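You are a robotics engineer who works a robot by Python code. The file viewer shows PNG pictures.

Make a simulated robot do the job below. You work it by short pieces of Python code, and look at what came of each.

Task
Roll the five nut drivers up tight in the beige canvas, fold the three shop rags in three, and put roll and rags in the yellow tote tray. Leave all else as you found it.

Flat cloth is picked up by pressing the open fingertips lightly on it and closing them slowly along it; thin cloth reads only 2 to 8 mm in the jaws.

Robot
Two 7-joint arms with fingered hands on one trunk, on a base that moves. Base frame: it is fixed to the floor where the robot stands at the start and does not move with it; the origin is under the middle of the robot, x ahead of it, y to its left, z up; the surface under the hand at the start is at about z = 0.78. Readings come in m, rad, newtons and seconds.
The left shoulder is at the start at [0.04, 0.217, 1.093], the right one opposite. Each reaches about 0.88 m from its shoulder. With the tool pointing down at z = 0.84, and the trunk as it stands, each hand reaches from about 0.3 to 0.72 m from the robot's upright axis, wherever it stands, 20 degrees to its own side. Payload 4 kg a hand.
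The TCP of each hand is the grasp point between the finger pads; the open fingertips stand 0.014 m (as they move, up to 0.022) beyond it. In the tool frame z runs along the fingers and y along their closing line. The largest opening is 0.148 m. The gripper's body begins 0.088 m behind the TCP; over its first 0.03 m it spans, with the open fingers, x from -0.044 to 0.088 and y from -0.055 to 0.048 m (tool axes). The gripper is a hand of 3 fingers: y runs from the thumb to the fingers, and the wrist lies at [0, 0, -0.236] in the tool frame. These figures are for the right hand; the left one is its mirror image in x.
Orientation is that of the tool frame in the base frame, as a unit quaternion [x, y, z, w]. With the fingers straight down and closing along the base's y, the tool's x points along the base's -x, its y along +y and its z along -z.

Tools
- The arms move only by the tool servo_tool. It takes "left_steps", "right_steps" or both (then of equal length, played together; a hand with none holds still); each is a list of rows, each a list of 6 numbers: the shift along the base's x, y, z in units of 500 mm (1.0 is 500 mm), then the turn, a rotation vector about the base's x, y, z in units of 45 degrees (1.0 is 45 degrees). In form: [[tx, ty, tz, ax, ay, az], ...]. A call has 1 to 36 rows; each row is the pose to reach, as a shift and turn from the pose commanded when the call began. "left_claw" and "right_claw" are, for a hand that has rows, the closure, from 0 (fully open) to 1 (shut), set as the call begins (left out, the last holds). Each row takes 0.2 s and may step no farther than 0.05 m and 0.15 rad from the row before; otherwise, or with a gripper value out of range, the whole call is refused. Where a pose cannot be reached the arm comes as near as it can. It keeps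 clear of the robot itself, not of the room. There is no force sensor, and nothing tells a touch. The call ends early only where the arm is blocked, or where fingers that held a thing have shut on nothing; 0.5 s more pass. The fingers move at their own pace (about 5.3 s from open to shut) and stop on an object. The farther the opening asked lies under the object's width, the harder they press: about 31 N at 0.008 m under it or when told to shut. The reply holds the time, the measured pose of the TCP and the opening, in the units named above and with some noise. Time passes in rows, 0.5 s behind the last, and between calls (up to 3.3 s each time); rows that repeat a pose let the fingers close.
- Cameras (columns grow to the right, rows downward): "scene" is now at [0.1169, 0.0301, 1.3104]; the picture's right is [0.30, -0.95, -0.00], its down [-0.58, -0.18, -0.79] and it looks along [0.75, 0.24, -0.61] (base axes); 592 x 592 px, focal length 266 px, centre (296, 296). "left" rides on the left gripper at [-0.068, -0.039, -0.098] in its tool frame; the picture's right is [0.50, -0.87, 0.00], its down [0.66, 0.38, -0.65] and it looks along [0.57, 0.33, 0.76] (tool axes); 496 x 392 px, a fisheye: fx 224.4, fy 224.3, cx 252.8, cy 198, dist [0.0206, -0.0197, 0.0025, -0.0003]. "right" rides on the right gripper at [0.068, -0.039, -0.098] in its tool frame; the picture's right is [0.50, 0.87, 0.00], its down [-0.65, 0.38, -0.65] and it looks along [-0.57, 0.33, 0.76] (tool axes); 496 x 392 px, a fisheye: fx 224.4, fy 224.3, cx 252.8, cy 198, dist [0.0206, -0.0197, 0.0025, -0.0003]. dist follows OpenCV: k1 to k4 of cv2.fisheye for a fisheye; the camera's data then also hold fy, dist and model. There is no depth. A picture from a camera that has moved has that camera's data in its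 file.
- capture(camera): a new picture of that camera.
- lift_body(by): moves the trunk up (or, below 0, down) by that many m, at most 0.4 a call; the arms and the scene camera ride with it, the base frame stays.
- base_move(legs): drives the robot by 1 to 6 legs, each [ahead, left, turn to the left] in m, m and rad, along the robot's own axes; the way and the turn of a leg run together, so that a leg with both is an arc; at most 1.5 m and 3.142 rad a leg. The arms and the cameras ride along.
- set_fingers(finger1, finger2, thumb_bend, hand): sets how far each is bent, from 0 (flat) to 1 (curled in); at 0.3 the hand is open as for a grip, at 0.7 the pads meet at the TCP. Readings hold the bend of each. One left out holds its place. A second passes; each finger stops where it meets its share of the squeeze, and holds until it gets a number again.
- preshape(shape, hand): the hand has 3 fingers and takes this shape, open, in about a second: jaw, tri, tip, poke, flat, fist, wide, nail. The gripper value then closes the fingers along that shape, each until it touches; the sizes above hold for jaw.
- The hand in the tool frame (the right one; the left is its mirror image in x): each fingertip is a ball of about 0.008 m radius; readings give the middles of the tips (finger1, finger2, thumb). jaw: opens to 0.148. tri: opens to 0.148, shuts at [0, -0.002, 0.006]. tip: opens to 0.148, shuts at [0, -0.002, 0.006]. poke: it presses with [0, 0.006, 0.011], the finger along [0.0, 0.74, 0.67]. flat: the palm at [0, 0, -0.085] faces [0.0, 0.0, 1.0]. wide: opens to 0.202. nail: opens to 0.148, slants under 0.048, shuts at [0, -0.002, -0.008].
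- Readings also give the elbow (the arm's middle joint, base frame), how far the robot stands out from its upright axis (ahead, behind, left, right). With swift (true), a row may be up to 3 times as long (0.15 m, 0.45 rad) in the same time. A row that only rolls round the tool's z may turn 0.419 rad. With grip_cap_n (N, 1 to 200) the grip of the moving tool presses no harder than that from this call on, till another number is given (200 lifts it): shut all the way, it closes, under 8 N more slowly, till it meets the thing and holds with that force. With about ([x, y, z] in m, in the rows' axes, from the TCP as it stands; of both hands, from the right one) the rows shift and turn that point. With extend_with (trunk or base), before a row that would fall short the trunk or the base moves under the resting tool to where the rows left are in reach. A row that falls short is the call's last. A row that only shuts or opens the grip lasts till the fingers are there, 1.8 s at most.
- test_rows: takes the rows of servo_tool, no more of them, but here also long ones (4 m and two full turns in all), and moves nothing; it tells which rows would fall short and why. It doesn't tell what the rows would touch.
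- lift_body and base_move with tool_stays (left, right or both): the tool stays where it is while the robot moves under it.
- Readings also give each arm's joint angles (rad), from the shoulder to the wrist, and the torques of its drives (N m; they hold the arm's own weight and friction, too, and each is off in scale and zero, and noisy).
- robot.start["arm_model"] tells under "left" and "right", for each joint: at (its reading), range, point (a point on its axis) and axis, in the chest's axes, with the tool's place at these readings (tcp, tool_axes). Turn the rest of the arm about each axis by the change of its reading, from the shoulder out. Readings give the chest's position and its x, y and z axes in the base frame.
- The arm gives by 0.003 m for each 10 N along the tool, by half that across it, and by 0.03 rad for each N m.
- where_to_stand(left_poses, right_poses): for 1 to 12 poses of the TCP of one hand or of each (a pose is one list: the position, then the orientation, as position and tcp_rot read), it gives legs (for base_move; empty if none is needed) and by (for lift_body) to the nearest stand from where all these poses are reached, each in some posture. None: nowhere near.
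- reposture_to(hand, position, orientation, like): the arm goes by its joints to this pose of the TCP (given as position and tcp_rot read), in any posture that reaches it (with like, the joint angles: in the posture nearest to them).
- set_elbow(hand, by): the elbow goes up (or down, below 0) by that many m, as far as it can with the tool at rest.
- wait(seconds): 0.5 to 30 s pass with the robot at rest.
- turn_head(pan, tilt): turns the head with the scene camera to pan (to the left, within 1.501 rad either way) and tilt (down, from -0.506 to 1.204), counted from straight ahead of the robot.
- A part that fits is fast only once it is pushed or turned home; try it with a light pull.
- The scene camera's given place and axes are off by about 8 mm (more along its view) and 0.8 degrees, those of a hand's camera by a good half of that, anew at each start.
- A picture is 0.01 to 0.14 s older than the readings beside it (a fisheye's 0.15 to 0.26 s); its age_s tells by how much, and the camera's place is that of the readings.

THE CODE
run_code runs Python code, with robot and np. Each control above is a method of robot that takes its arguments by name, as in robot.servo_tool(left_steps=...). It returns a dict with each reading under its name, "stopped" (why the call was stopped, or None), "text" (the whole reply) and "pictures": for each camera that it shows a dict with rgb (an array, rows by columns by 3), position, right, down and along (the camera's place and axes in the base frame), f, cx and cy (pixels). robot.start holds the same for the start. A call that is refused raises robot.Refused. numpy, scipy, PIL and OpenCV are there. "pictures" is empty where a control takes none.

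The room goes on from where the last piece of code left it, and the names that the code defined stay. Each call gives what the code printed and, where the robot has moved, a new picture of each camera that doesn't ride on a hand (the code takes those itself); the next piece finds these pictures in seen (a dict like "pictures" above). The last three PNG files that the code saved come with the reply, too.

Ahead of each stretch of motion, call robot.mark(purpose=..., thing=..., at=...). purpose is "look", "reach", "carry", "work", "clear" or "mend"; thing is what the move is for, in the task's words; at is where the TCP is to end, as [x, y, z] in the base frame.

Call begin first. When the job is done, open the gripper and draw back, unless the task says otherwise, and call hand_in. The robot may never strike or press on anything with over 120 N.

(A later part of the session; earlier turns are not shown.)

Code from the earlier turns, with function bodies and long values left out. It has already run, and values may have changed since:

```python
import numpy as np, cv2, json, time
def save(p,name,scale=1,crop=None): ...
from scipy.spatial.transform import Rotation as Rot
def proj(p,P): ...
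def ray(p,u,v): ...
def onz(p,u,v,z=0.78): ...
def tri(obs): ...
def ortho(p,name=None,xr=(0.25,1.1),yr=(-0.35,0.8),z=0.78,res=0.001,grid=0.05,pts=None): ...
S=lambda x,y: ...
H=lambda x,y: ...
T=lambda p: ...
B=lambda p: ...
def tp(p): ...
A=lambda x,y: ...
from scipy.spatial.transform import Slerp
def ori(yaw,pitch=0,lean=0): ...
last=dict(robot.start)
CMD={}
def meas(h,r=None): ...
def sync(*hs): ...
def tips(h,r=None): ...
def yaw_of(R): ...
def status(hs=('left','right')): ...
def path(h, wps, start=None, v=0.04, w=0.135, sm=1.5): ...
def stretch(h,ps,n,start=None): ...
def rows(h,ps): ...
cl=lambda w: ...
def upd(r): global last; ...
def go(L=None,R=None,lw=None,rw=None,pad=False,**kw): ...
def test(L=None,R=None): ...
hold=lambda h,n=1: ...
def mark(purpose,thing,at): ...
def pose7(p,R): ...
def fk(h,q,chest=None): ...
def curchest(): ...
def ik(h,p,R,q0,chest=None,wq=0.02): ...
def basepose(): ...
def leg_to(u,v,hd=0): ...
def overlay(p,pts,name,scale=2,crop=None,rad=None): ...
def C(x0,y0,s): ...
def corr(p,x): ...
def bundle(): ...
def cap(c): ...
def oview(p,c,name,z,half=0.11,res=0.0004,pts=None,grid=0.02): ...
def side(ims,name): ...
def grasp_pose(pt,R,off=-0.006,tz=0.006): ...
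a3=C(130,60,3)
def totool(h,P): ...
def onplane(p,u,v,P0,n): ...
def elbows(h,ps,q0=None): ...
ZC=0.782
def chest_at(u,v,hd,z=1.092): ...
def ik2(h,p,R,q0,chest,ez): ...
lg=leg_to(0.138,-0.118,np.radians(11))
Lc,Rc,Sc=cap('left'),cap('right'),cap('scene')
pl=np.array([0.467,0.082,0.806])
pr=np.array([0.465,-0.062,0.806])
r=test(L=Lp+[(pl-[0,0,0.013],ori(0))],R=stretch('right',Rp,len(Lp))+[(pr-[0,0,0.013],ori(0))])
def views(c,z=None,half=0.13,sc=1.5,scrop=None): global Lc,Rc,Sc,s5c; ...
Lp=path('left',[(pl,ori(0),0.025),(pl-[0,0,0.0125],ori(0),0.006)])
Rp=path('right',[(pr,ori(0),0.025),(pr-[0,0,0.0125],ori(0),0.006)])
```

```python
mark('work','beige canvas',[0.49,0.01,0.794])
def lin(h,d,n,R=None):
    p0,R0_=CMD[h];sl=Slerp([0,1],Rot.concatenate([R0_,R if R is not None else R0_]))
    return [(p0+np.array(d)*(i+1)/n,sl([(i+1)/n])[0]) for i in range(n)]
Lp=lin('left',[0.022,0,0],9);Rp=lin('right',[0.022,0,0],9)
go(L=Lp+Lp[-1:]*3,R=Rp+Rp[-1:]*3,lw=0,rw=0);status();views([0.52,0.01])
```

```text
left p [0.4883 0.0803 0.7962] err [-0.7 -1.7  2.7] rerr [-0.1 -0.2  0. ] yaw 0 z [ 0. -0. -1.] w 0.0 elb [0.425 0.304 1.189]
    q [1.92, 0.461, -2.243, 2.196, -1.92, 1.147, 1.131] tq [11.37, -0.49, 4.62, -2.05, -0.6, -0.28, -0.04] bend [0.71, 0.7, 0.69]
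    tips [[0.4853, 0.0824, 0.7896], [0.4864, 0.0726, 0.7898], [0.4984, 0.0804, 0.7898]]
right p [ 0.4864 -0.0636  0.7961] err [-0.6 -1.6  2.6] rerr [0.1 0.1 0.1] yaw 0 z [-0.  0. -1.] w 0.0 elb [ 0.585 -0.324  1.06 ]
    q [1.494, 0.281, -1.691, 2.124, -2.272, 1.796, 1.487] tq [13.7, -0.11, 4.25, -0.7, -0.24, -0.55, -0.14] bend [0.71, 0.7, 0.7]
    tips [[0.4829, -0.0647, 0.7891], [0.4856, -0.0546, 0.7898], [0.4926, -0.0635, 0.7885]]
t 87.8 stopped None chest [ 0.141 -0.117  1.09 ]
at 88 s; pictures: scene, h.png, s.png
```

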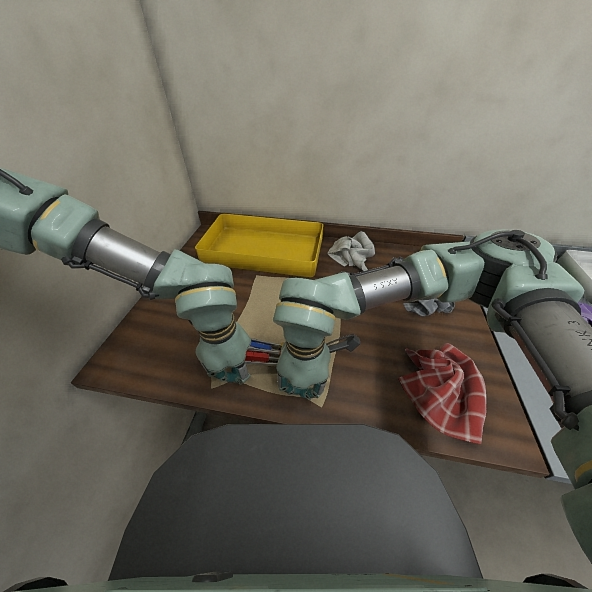

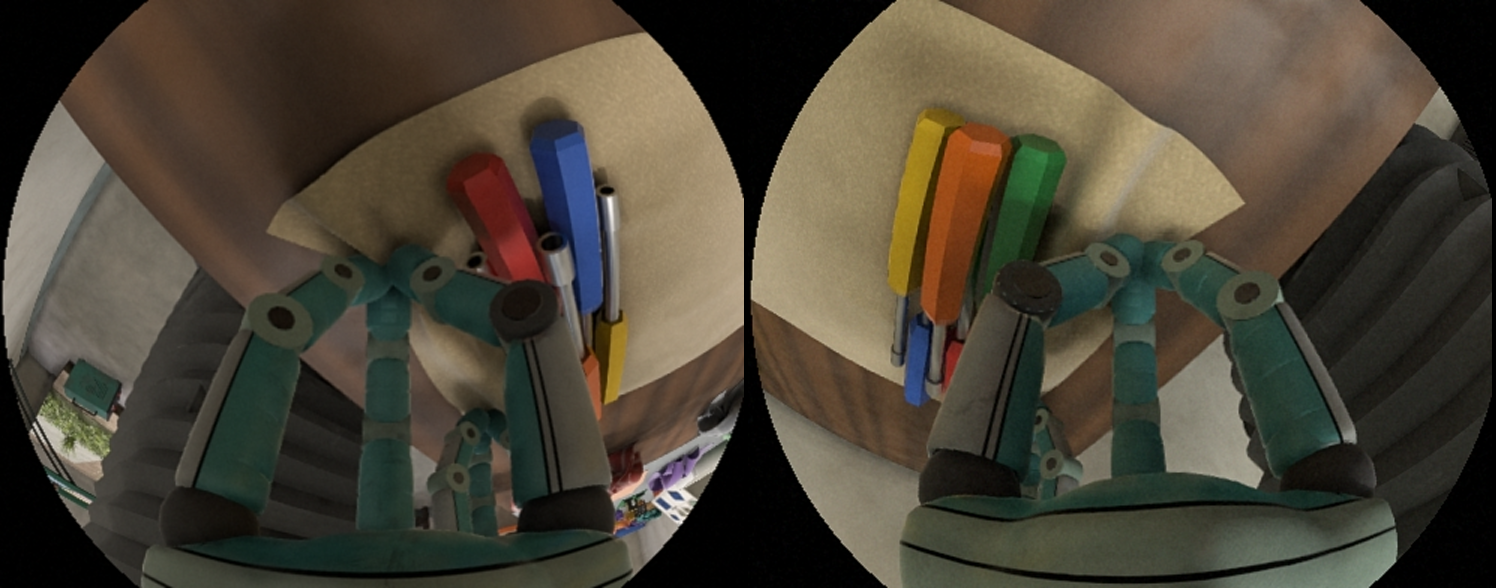

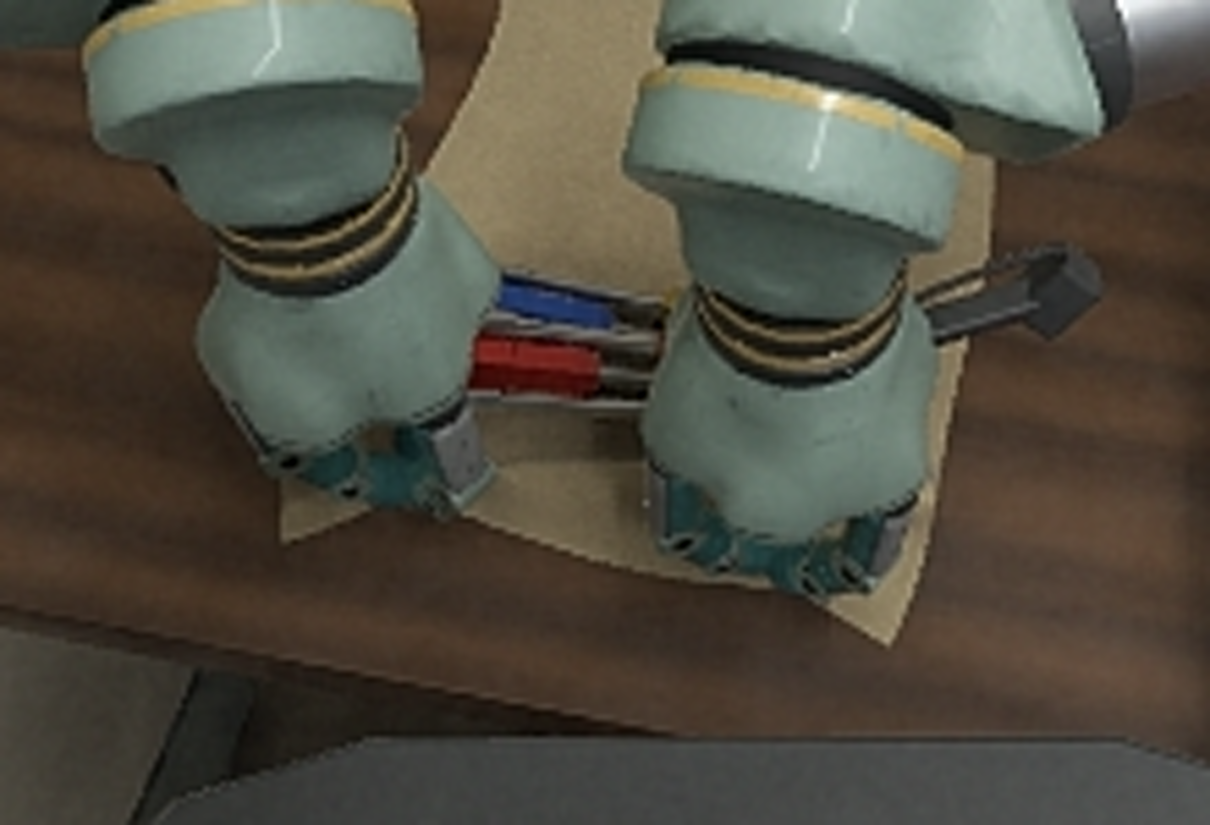

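```python
go(L=path('left',[(CMD['left'][0]+[0.004,0,0.022],None)],v=0.008),R=path('right',[(CMD['right'][0]+[0.004,0,0.022],None)],v=0.008));status();views([0.52,0.01])
side([overlay(Lc,[],'x.png',3,(130,60,380,320)),overlay(Rc,[],'x.png',3,(130,60,380,320))],'x.png')
```

```text
left p [0.4931 0.0811 0.8153] err [ 0.1 -0.9 -0.2] rerr [-0.1 -0.2  0. ] yaw 0 z [ 0. -0. -1.] w 0.0 elb [0.418 0.307 1.202]
    q [1.962, 0.473, -2.218, 2.194, -1.864, 1.171, 1.084] tq [13.62, 0.65, 5.9, -2.77, -0.36, 0.07, -0.07] bend [0.71, 0.7, 0.69]
    tips [[0.4902, 0.0832, 0.8087], [0.4913, 0.0734, 0.8089], [0.5046, 0.0804, 0.8082]]
right p [ 0.4906 -0.0635  0.8146] err [-0.4 -1.5 -0.9] rerr [0.1 0.1 0.2] yaw 0 z [-0.  0. -1.] w 0.0 elb [ 0.585 -0.326  1.074]
    q [1.531, 0.286, -1.663, 2.128, -2.232, 1.817, 1.47] tq [16.85, 0.15, 5.8, 0.53, 0.07, -0.05, -0.03] bend [0.7, 0.69, 0.7]
    tips [[0.4843, -0.0663, 0.8075], [0.4872, -0.0542, 0.8076], [0.4968, -0.0634, 0.807]]
t 89.4 stopped None chest [ 0.143 -0.116  1.09 ]
at 89 s; pictures: scene, h.png, s.png, x.png
```

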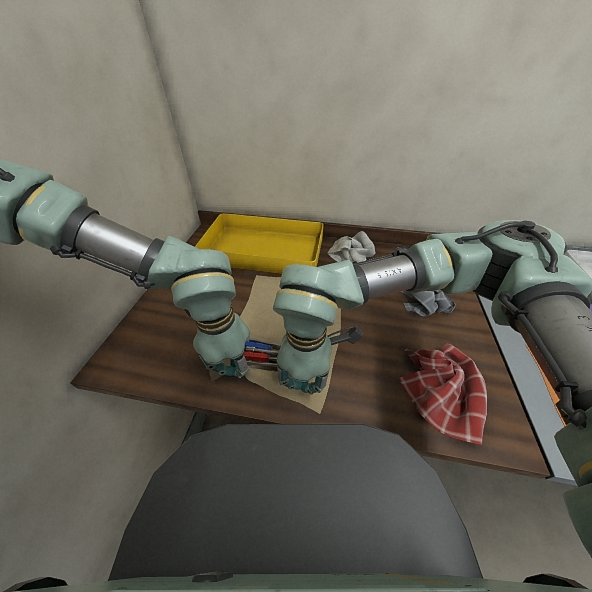

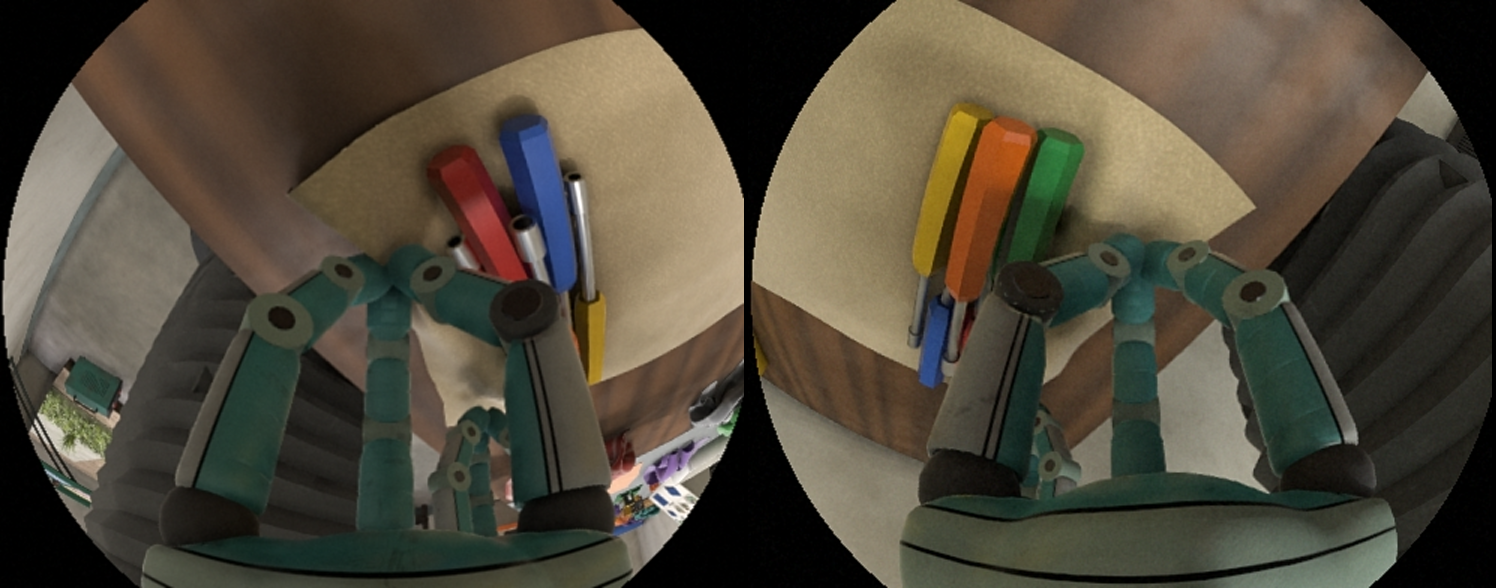

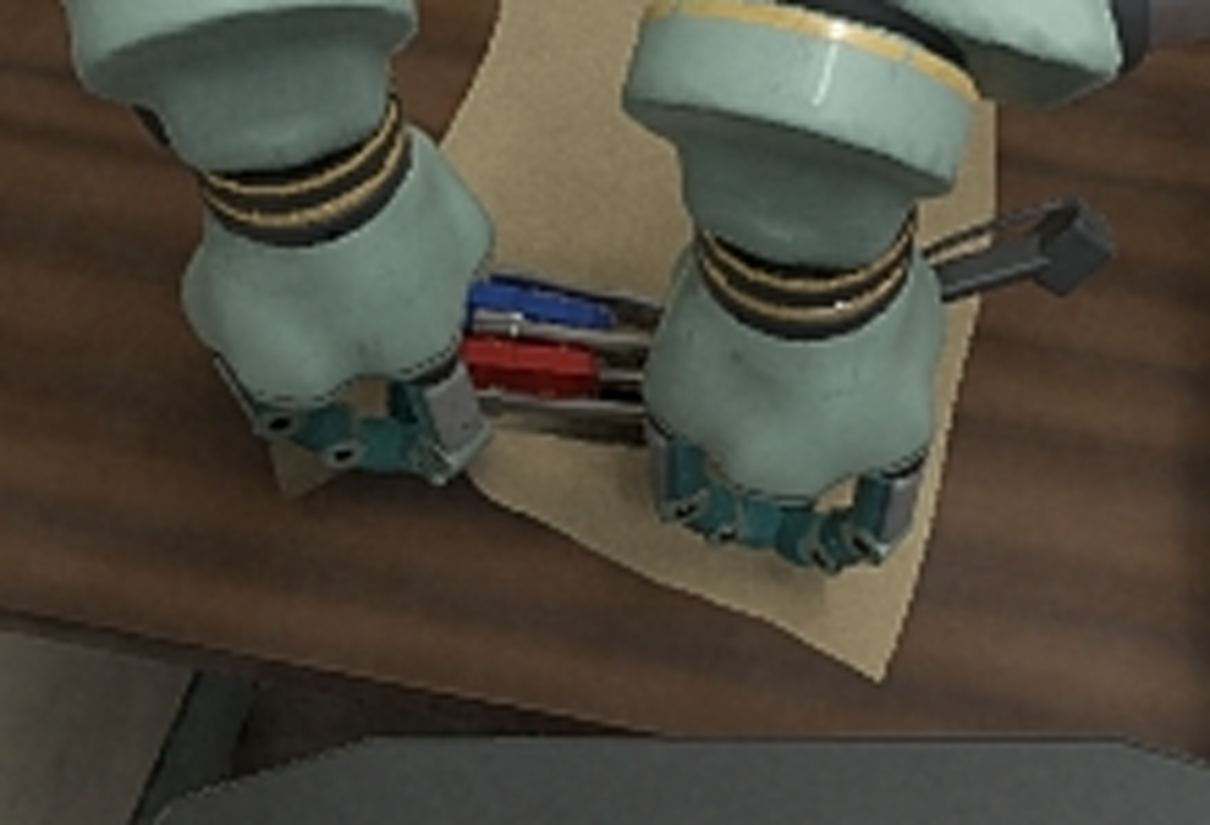

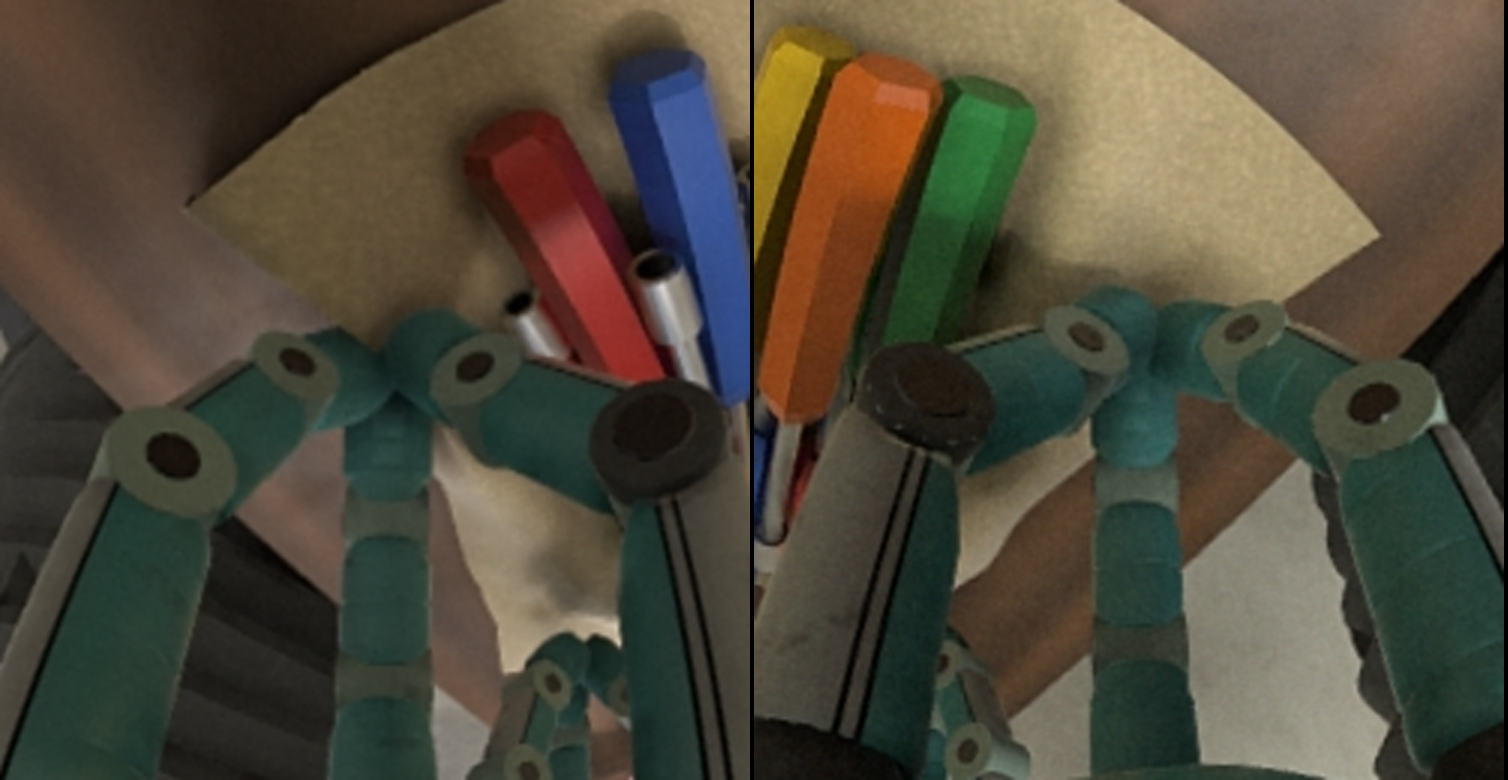

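```python
print(tri([(Lc,*a3(190,205)),(Sc,*s5c(288,497))]))
print(tri([(Rc,*a3(1380-754,236)),(Sc,*s5c(881,682))]))
side([oview(Lc,[0.5,0.03],None,ZC,half=0.13,pts=tips('left')),oview(Rc,[0.5,-0.02],None,ZC,half=0.13,pts=tips('right'))],'o.png')
overlay(Rc,tips('left'),'x.png',8,(160,180,280,320),rad=0.008);oview(Sc,[0.5,0.0],'o2.png',ZC,half=0.16,pts=tips('right'));
```

```text
(array([0.4727, 0.1234, 0.7858]), [array([0.1, 0. ]), array([-0.,  0.])])
(array([ 0.4504, -0.1014,  0.7796]), [array([ 0.8, -0.7]), array([-0.4, -0.2])])
at 89 s; pictures: o.png, x.png, o2.png
```

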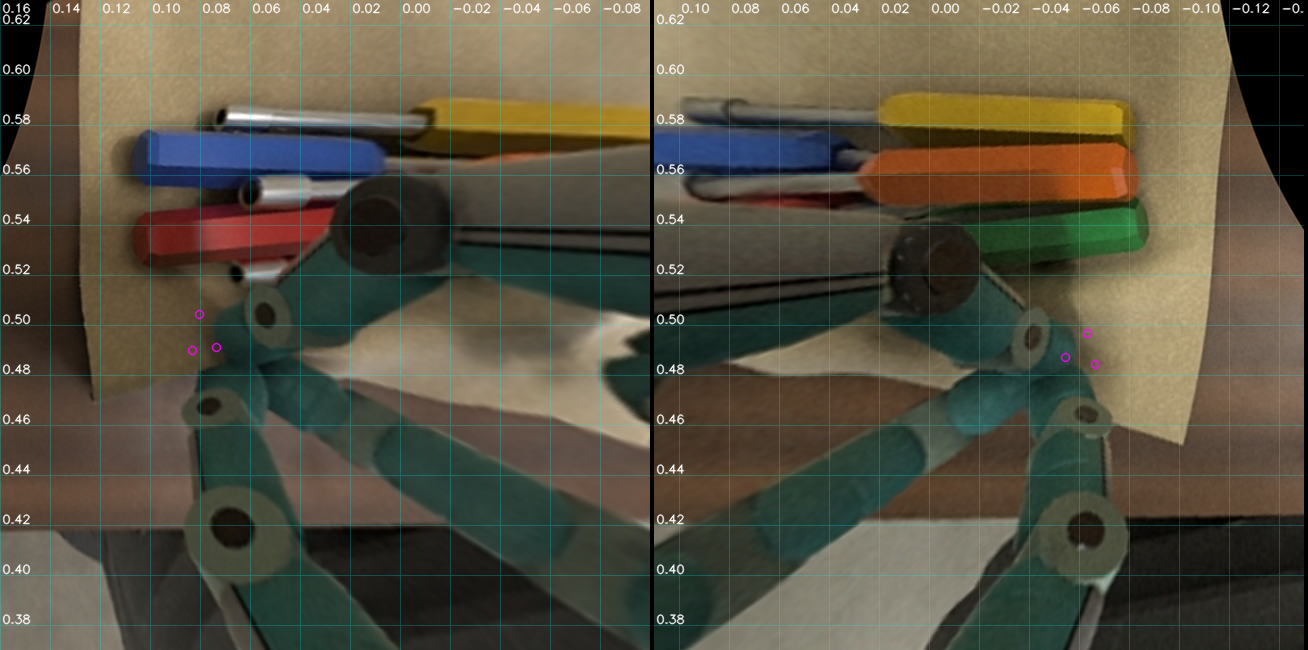

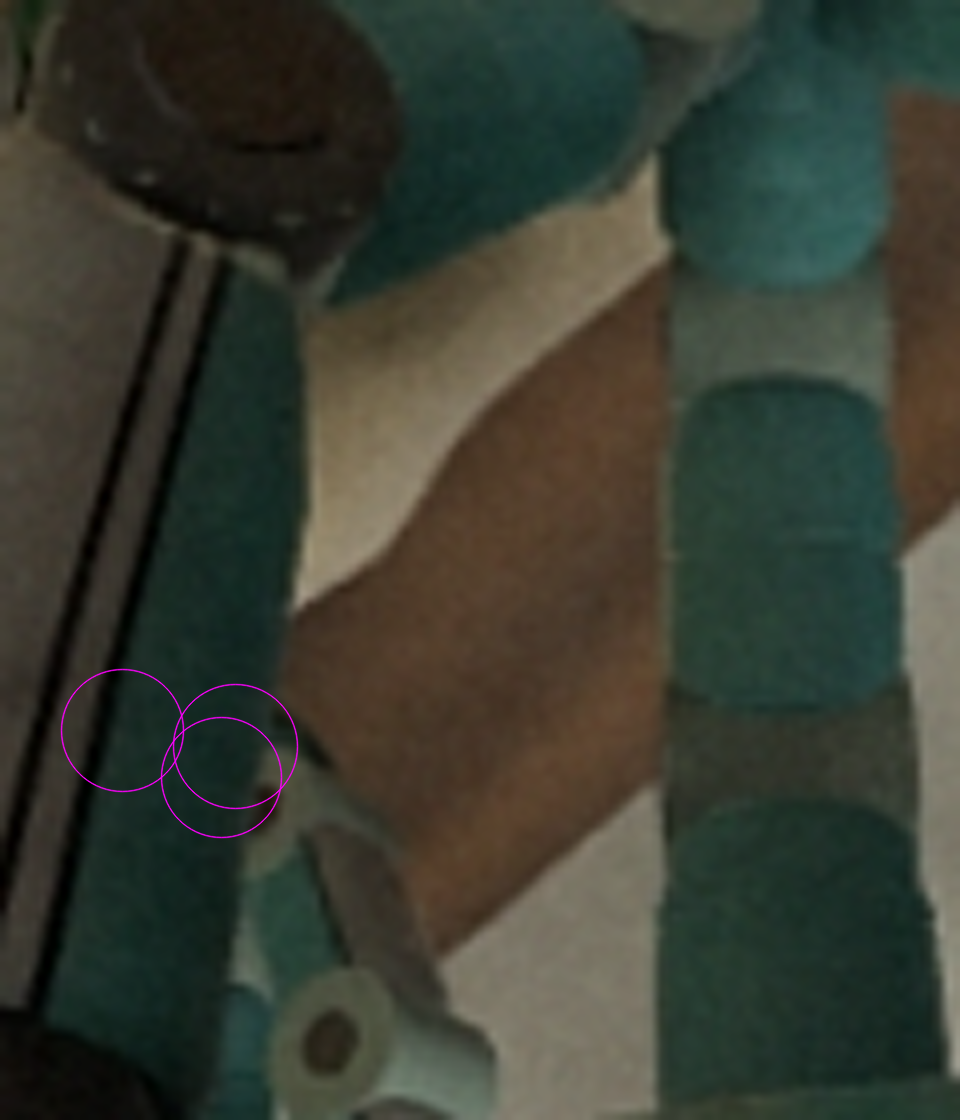

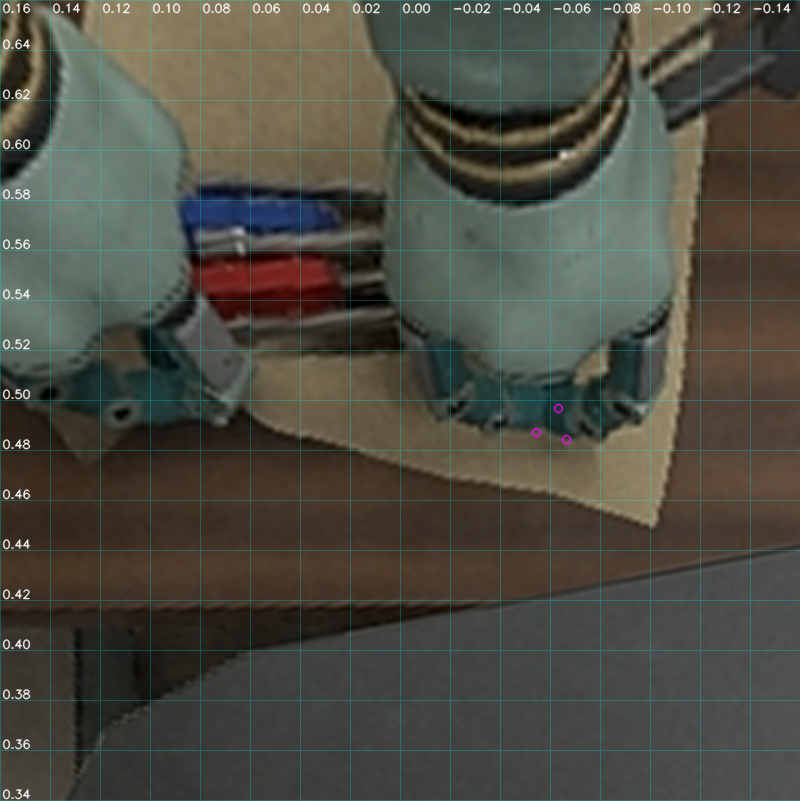

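```python
mark('mend','beige canvas',[0.481,-0.06,0.7945])
Rp=path('right',[([0.481,-0.060,0.812],ori(0),0.0018),([0.481,-0.060,0.7945],ori(0),0.007)])
print(len(Rp));go(R=Rp,rw=0.045);status(['right']);Ra=cap('right');La=cap('left')
go(R=hold('right',1),rw=0.0,grip_cap_n=6);status(['right']);Rb_=cap('right');Lb=cap('left')
side([overlay(Ra,[],'x.png',3,(130,60,380,320)),overlay(Rb_,[],'x.png',3,(130,60,380,320))],'x.png')
side([overlay(La,[],'y.png',6,(250,200,370,330)),overlay(Lb,[],'y.png',6,(250,200,370,330))],'y.png')
```

```text
10
right p [ 0.4807 -0.0611  0.7955] err [-0.3 -1.1  1. ] rerr [-0.1  0.1  0.1] yaw 0 z [-0. -0. -1.] w 0.0443 elb [ 0.585 -0.319  1.059]
    q [1.491, 0.269, -1.691, 2.138, -2.279, 1.803, 1.51] tq [15.8, -0.38, 5.32, 0.14, -0.06, -0.21, 0.03] bend [0.58, 0.58, 0.58]
    tips [[0.4659, -0.087, 0.7904], [0.4661, -0.0348, 0.7889], [0.5113, -0.0601, 0.7892]]
t 92.4 stopped None chest [ 0.143 -0.116  1.09 ]
right p [ 0.4815 -0.0602  0.7966] err [ 0.5 -0.2  2.1] rerr [ 0.2 -0.1  0.1] yaw 0 z [ 0.  0. -1.] w 0.0 elb [ 0.585 -0.319  1.06 ]
    q [1.492, 0.267, -1.689, 2.138, -2.279, 1.803, 1.51] tq [13.68, 0.85, 4.11, 0.27, 0.44, 0.12, 0.01] bend [0.68, 0.68, 0.7]
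    tips [[0.475, -0.0692, 0.7894], [0.4745, -0.0502, 0.7901], [0.4865, -0.0595, 0.7891]]
t 94.8 stopped None chest [ 0.143 -0.116  1.09 ]
at 95 s; pictures: scene, x.png, y.png
```

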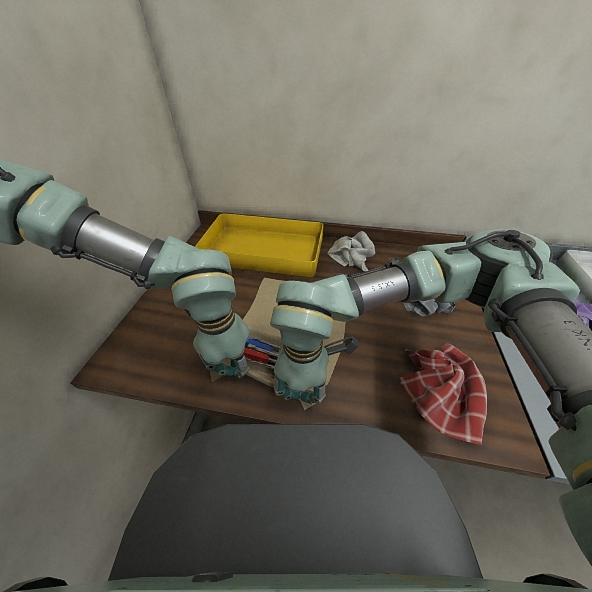

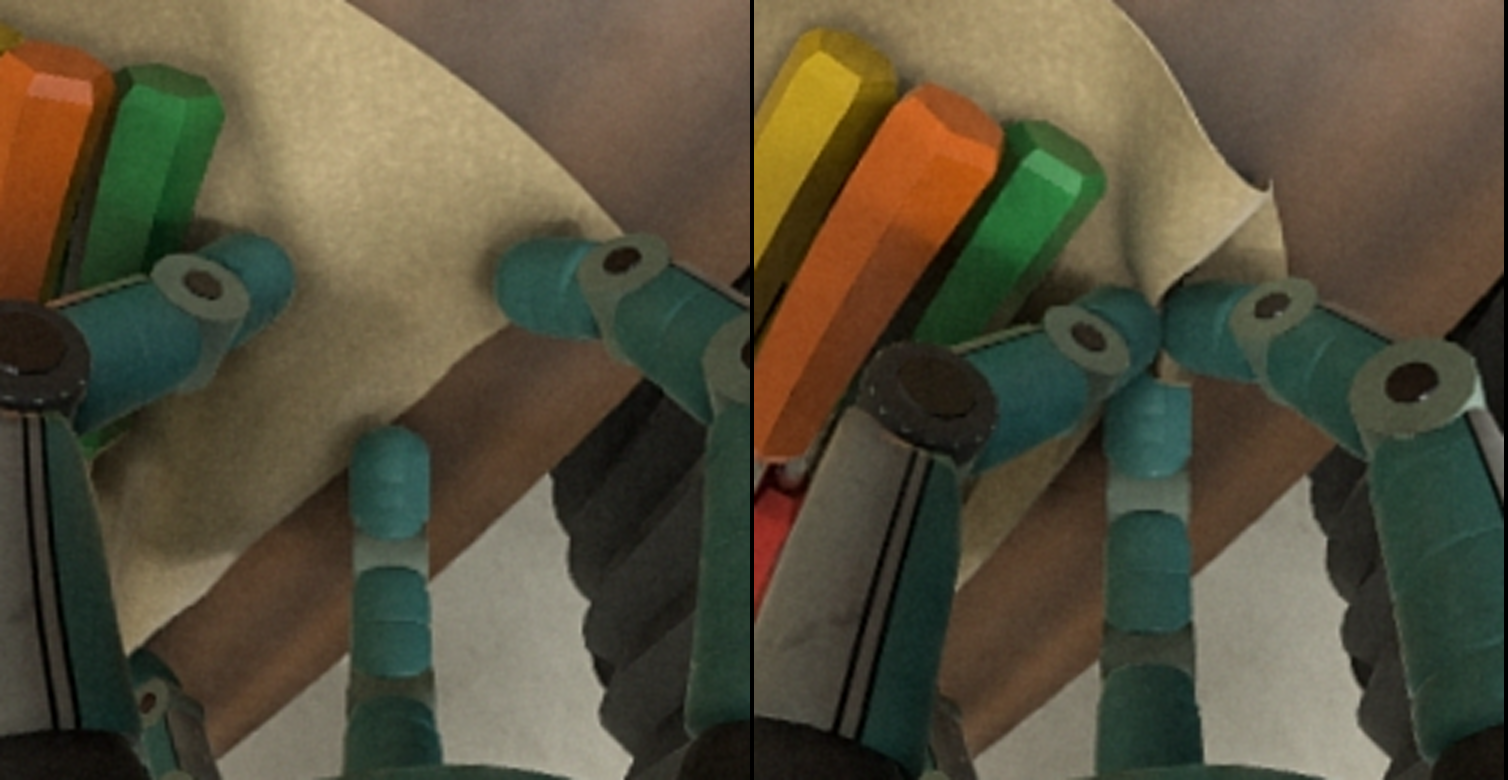

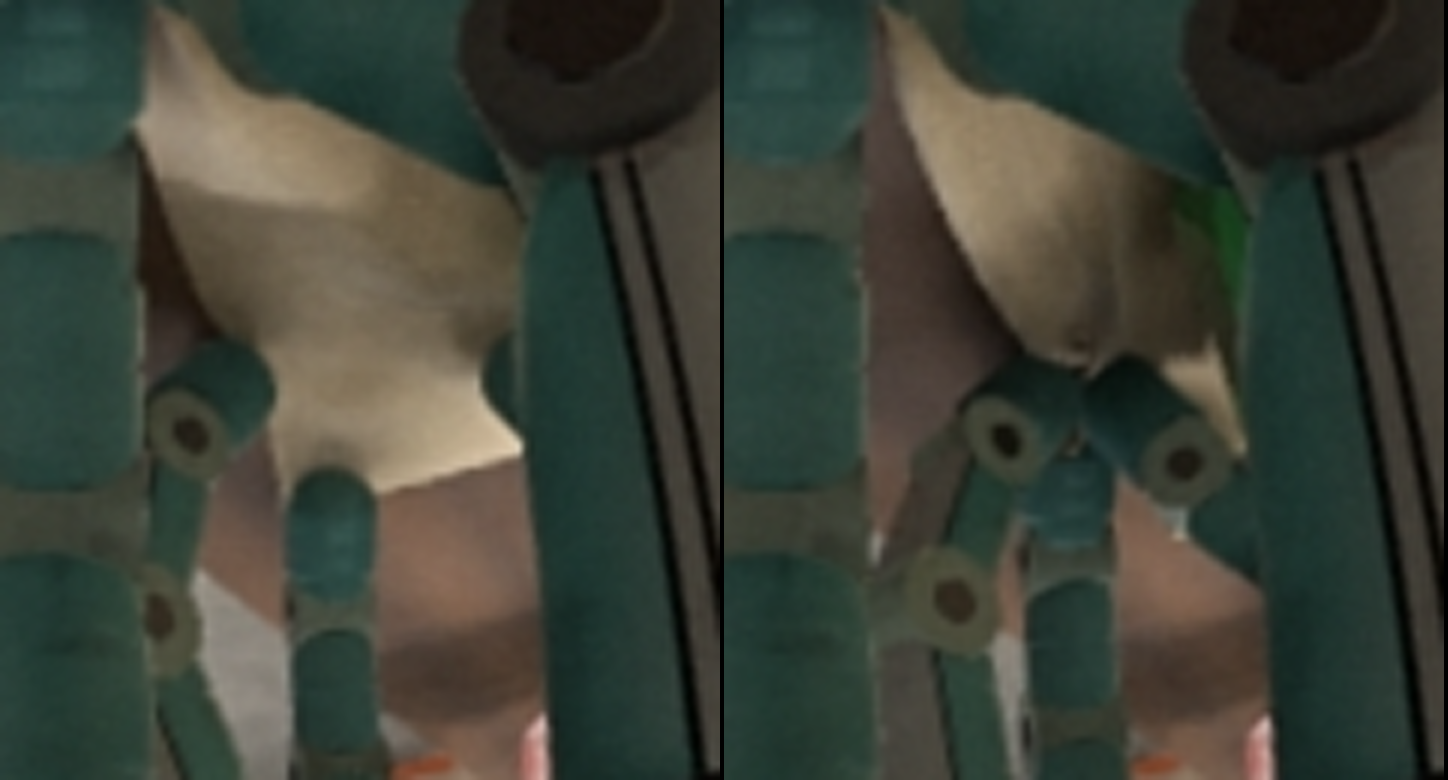

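```python
mark('work','beige canvas',[0.50,0.01,0.83])
go(L=path('left',[([0.498,0.081,0.827],None)],v=0.008),R=path('right',[([0.488,-0.059,0.825],None)],v=0.008));status();views([0.55,0.01])
oview(Sc,[0.62,0.0],'o2.png',ZC,half=0.22,res=0.0005,grid=0.05);
```

```text
left p [0.4979 0.0798 0.8269] err [-0.1 -1.2 -0.1] rerr [-0.1 -0.2  0. ] yaw 0 z [ 0. -0. -1.] w 0.0 elb [0.416 0.306 1.21 ]
    q [1.983, 0.473, -2.203, 2.18, -1.826, 1.187, 1.049] tq [13.77, 0.22, 6.18, -1.53, -0.53, 0.14, 0.05] bend [0.71, 0.7, 0.69]
    tips [[0.495, 0.082, 0.8203], [0.4961, 0.0722, 0.8205], [0.5094, 0.0791, 0.8198]]
right p [ 0.4882 -0.0601  0.8243] err [ 0.2 -1.1 -0.7] rerr [-0.1  0.1  0.1] yaw 0 z [-0. -0. -1.] w 0.0 elb [ 0.586 -0.322  1.08 ]
    q [1.546, 0.276, -1.646, 2.129, -2.215, 1.831, 1.473] tq [17.3, -0.04, 5.85, -0.42, 0.14, -0.12, -0.13] bend [0.68, 0.68, 0.7]
    tips [[0.4813, -0.0682, 0.817], [0.4812, -0.0517, 0.8176], [0.4932, -0.0594, 0.8168]]
t 96.6 stopped None chest [ 0.143 -0.116  1.09 ]
at 97 s; pictures: scene, h.png, s.png, o2.png
```

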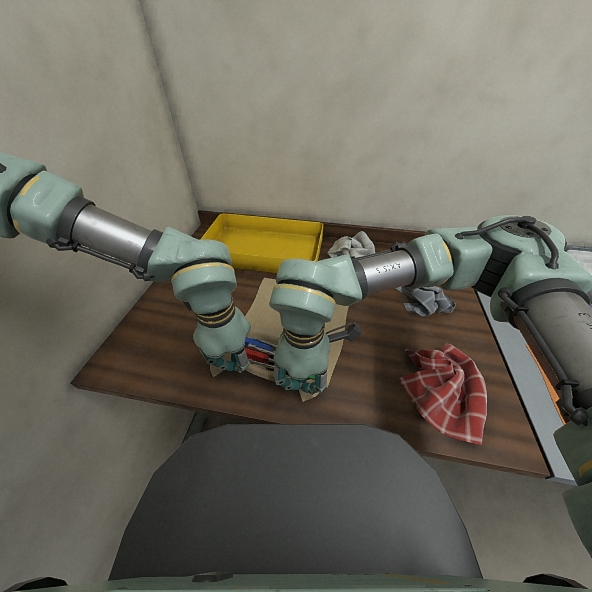

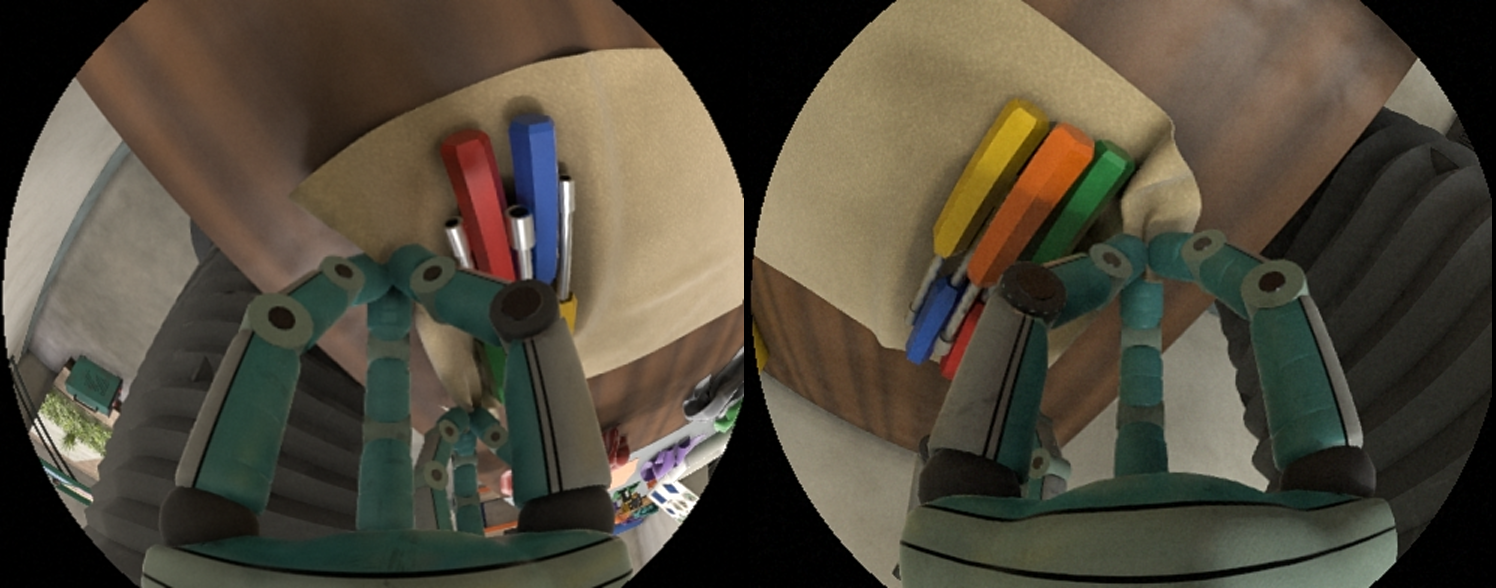

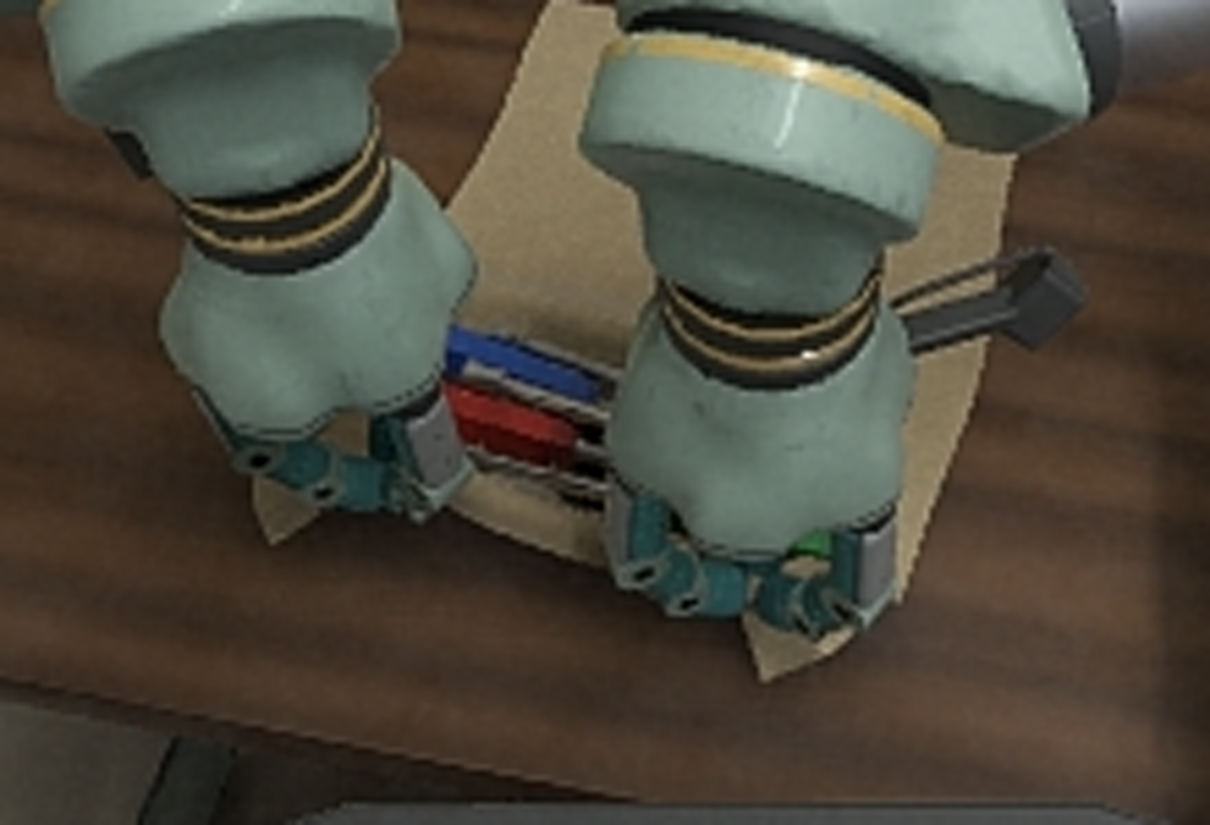

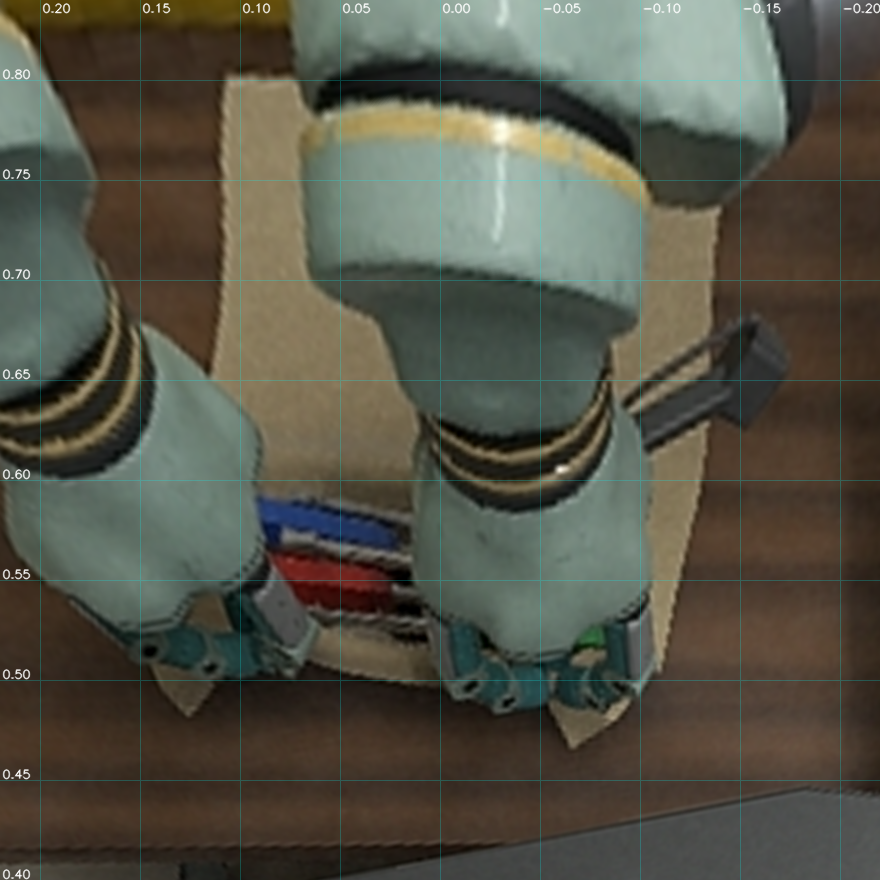

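```python
AZ=-5.0
def rollframe(c,du,dv,z,az=None):
    a=np.radians(AZ if az is None else az);return np.array([c[0]+du*np.cos(a)-dv*np.sin(a),c[1]+du*np.sin(a)+dv*np.cos(a),z])
def orir(pitch,lean=0,az=None,yaw=0): return Rot.from_rotvec([0,0,np.radians(AZ if az is None else az)])*ori(yaw,pitch,lean)
c=[0.493,0.0105]
wp=[(0.022,0.843,-6),(0.06,0.846,-14),(0.092,0.838,-20)]
Lp=path('left',[(rollframe(c,d,0.071,z),orir(p)) for d,z,p in wp],v=0.011);Rp=path('right',[(rollframe(c,d,-0.071,z),orir(p)) for d,z,p in wp],v=0.011)
mark('work','beige canvas',rollframe(c,0.092,0,0.838))
r=test(L=Lp,R=Rp)
if 'every row' in r['text']:
    go(L=Lp,R=Rp);status();views([0.58,0.01])
```

```text
every row is in reach
left fingertips at the last pose, as now bent (base frame): [[0.505, 0.305, 0.832], [0.51, 0.296, 0.833], [0.519, 0.308, 0.828]]
right fingertips at the last pose, as now bent (base frame): [[0.551, 0.16, 0.833], [0.546, 0.176, 0.833], [0.559, 0.172, 0.829]]
left p [0.5909 0.0716 0.8379] err [ 0.  -1.7 -0.1] rerr [-0.3 -0.2  0.1] yaw -5 z [-0.34  0.02 -0.94] w 0.0 elb [0.468 0.225 1.181]
    q [1.871, 0.216, -2.208, 1.408, -1.4, 1.62, 0.145] tq [17.18, 1.11, 5.39, -3.89, -0.34, 0.32, -0.01] bend [0.71, 0.7, 0.69]
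    tips [[0.586, 0.0742, 0.8327], [0.5863, 0.0643, 0.8326], [0.5991, 0.0701, 0.8274]]
right p [ 0.5782 -0.0696  0.8372] err [-0.3 -1.4 -0.8] rerr [0.1 0.  0. ] yaw -5 z [-0.34  0.03 -0.94] w 0.0 elb [ 0.585 -0.349  1.076]
    q [1.531, 0.349, -1.604, 1.583, -1.861, 1.871, 0.909] tq [18.67, -0.5, 6.5, -0.11, 0.33, 0.24, -0.1] bend [0.68, 0.68, 0.7]
    tips [[0.5685, -0.0768, 0.8327], [0.5698, -0.0592, 0.8332], [0.5804, -0.0691, 0.8284]]
t 99.2 stopped None chest [ 0.144 -0.117  1.09 ]
at 99 s; pictures: scene, h.png, s.png
```

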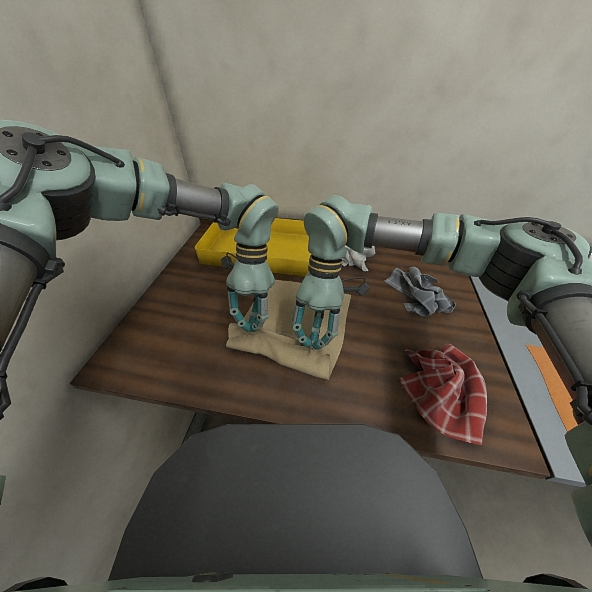

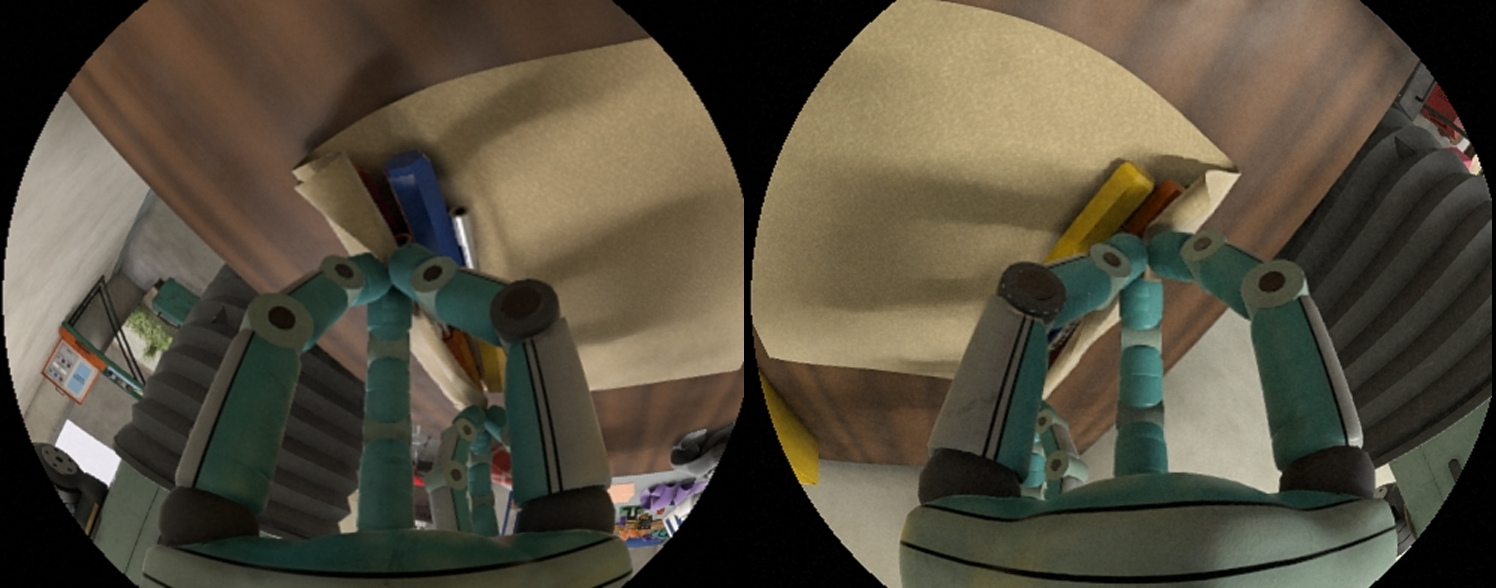

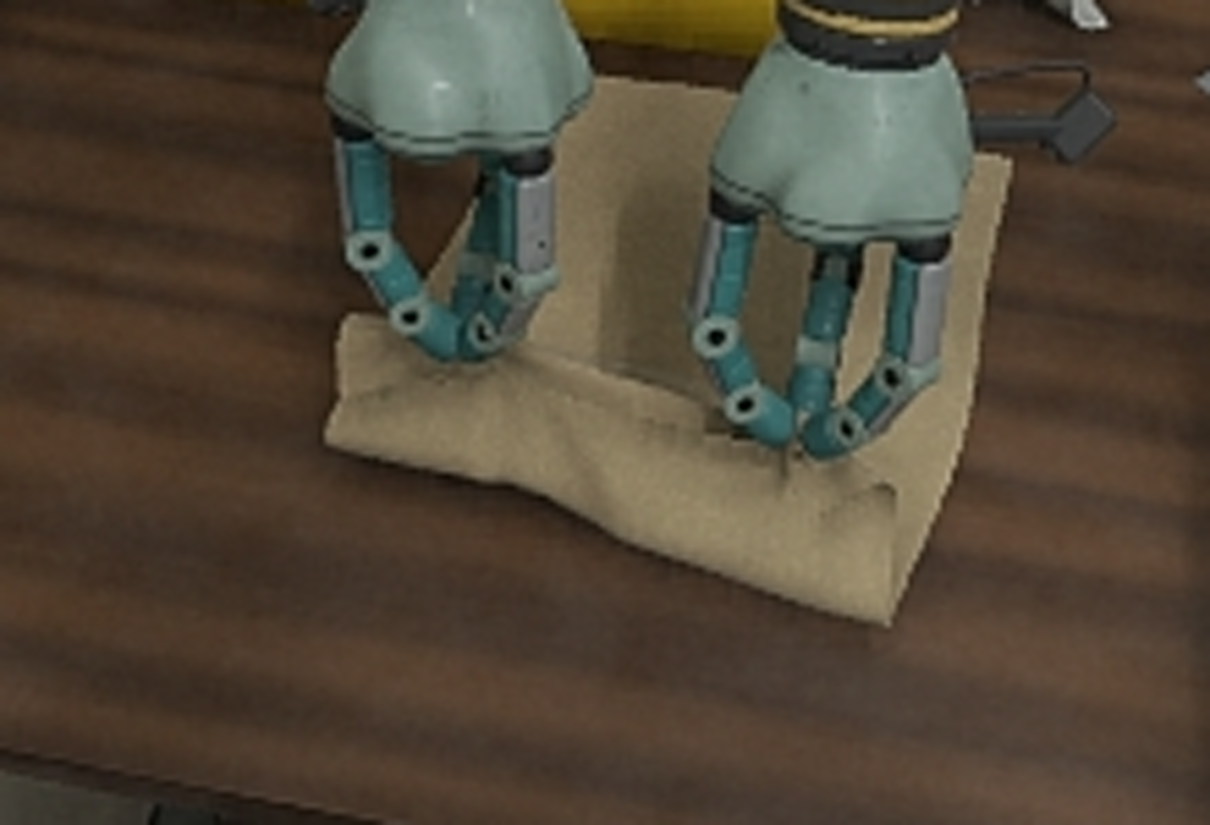

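```python
side([oview(Lc,[0.6,0.05],None,0.792,half=0.11,res=0.00035,pts=tips('left')),oview(Rc,[0.6,-0.04],None,0.792,half=0.11,res=0.00035,pts=tips('right'))],'o.png')
oview(Sc,[0.64,0.0],'o2.png',ZC,half=0.2,res=0.0005,grid=0.05)
side([overlay(Lc,[],'x.png',4,(160,70,350,290)),overlay(Rc,[],'x.png',4,(160,70,350,290))],'x.png')
```

```text
at 99 s; pictures: o.png, o2.png, x.png
```

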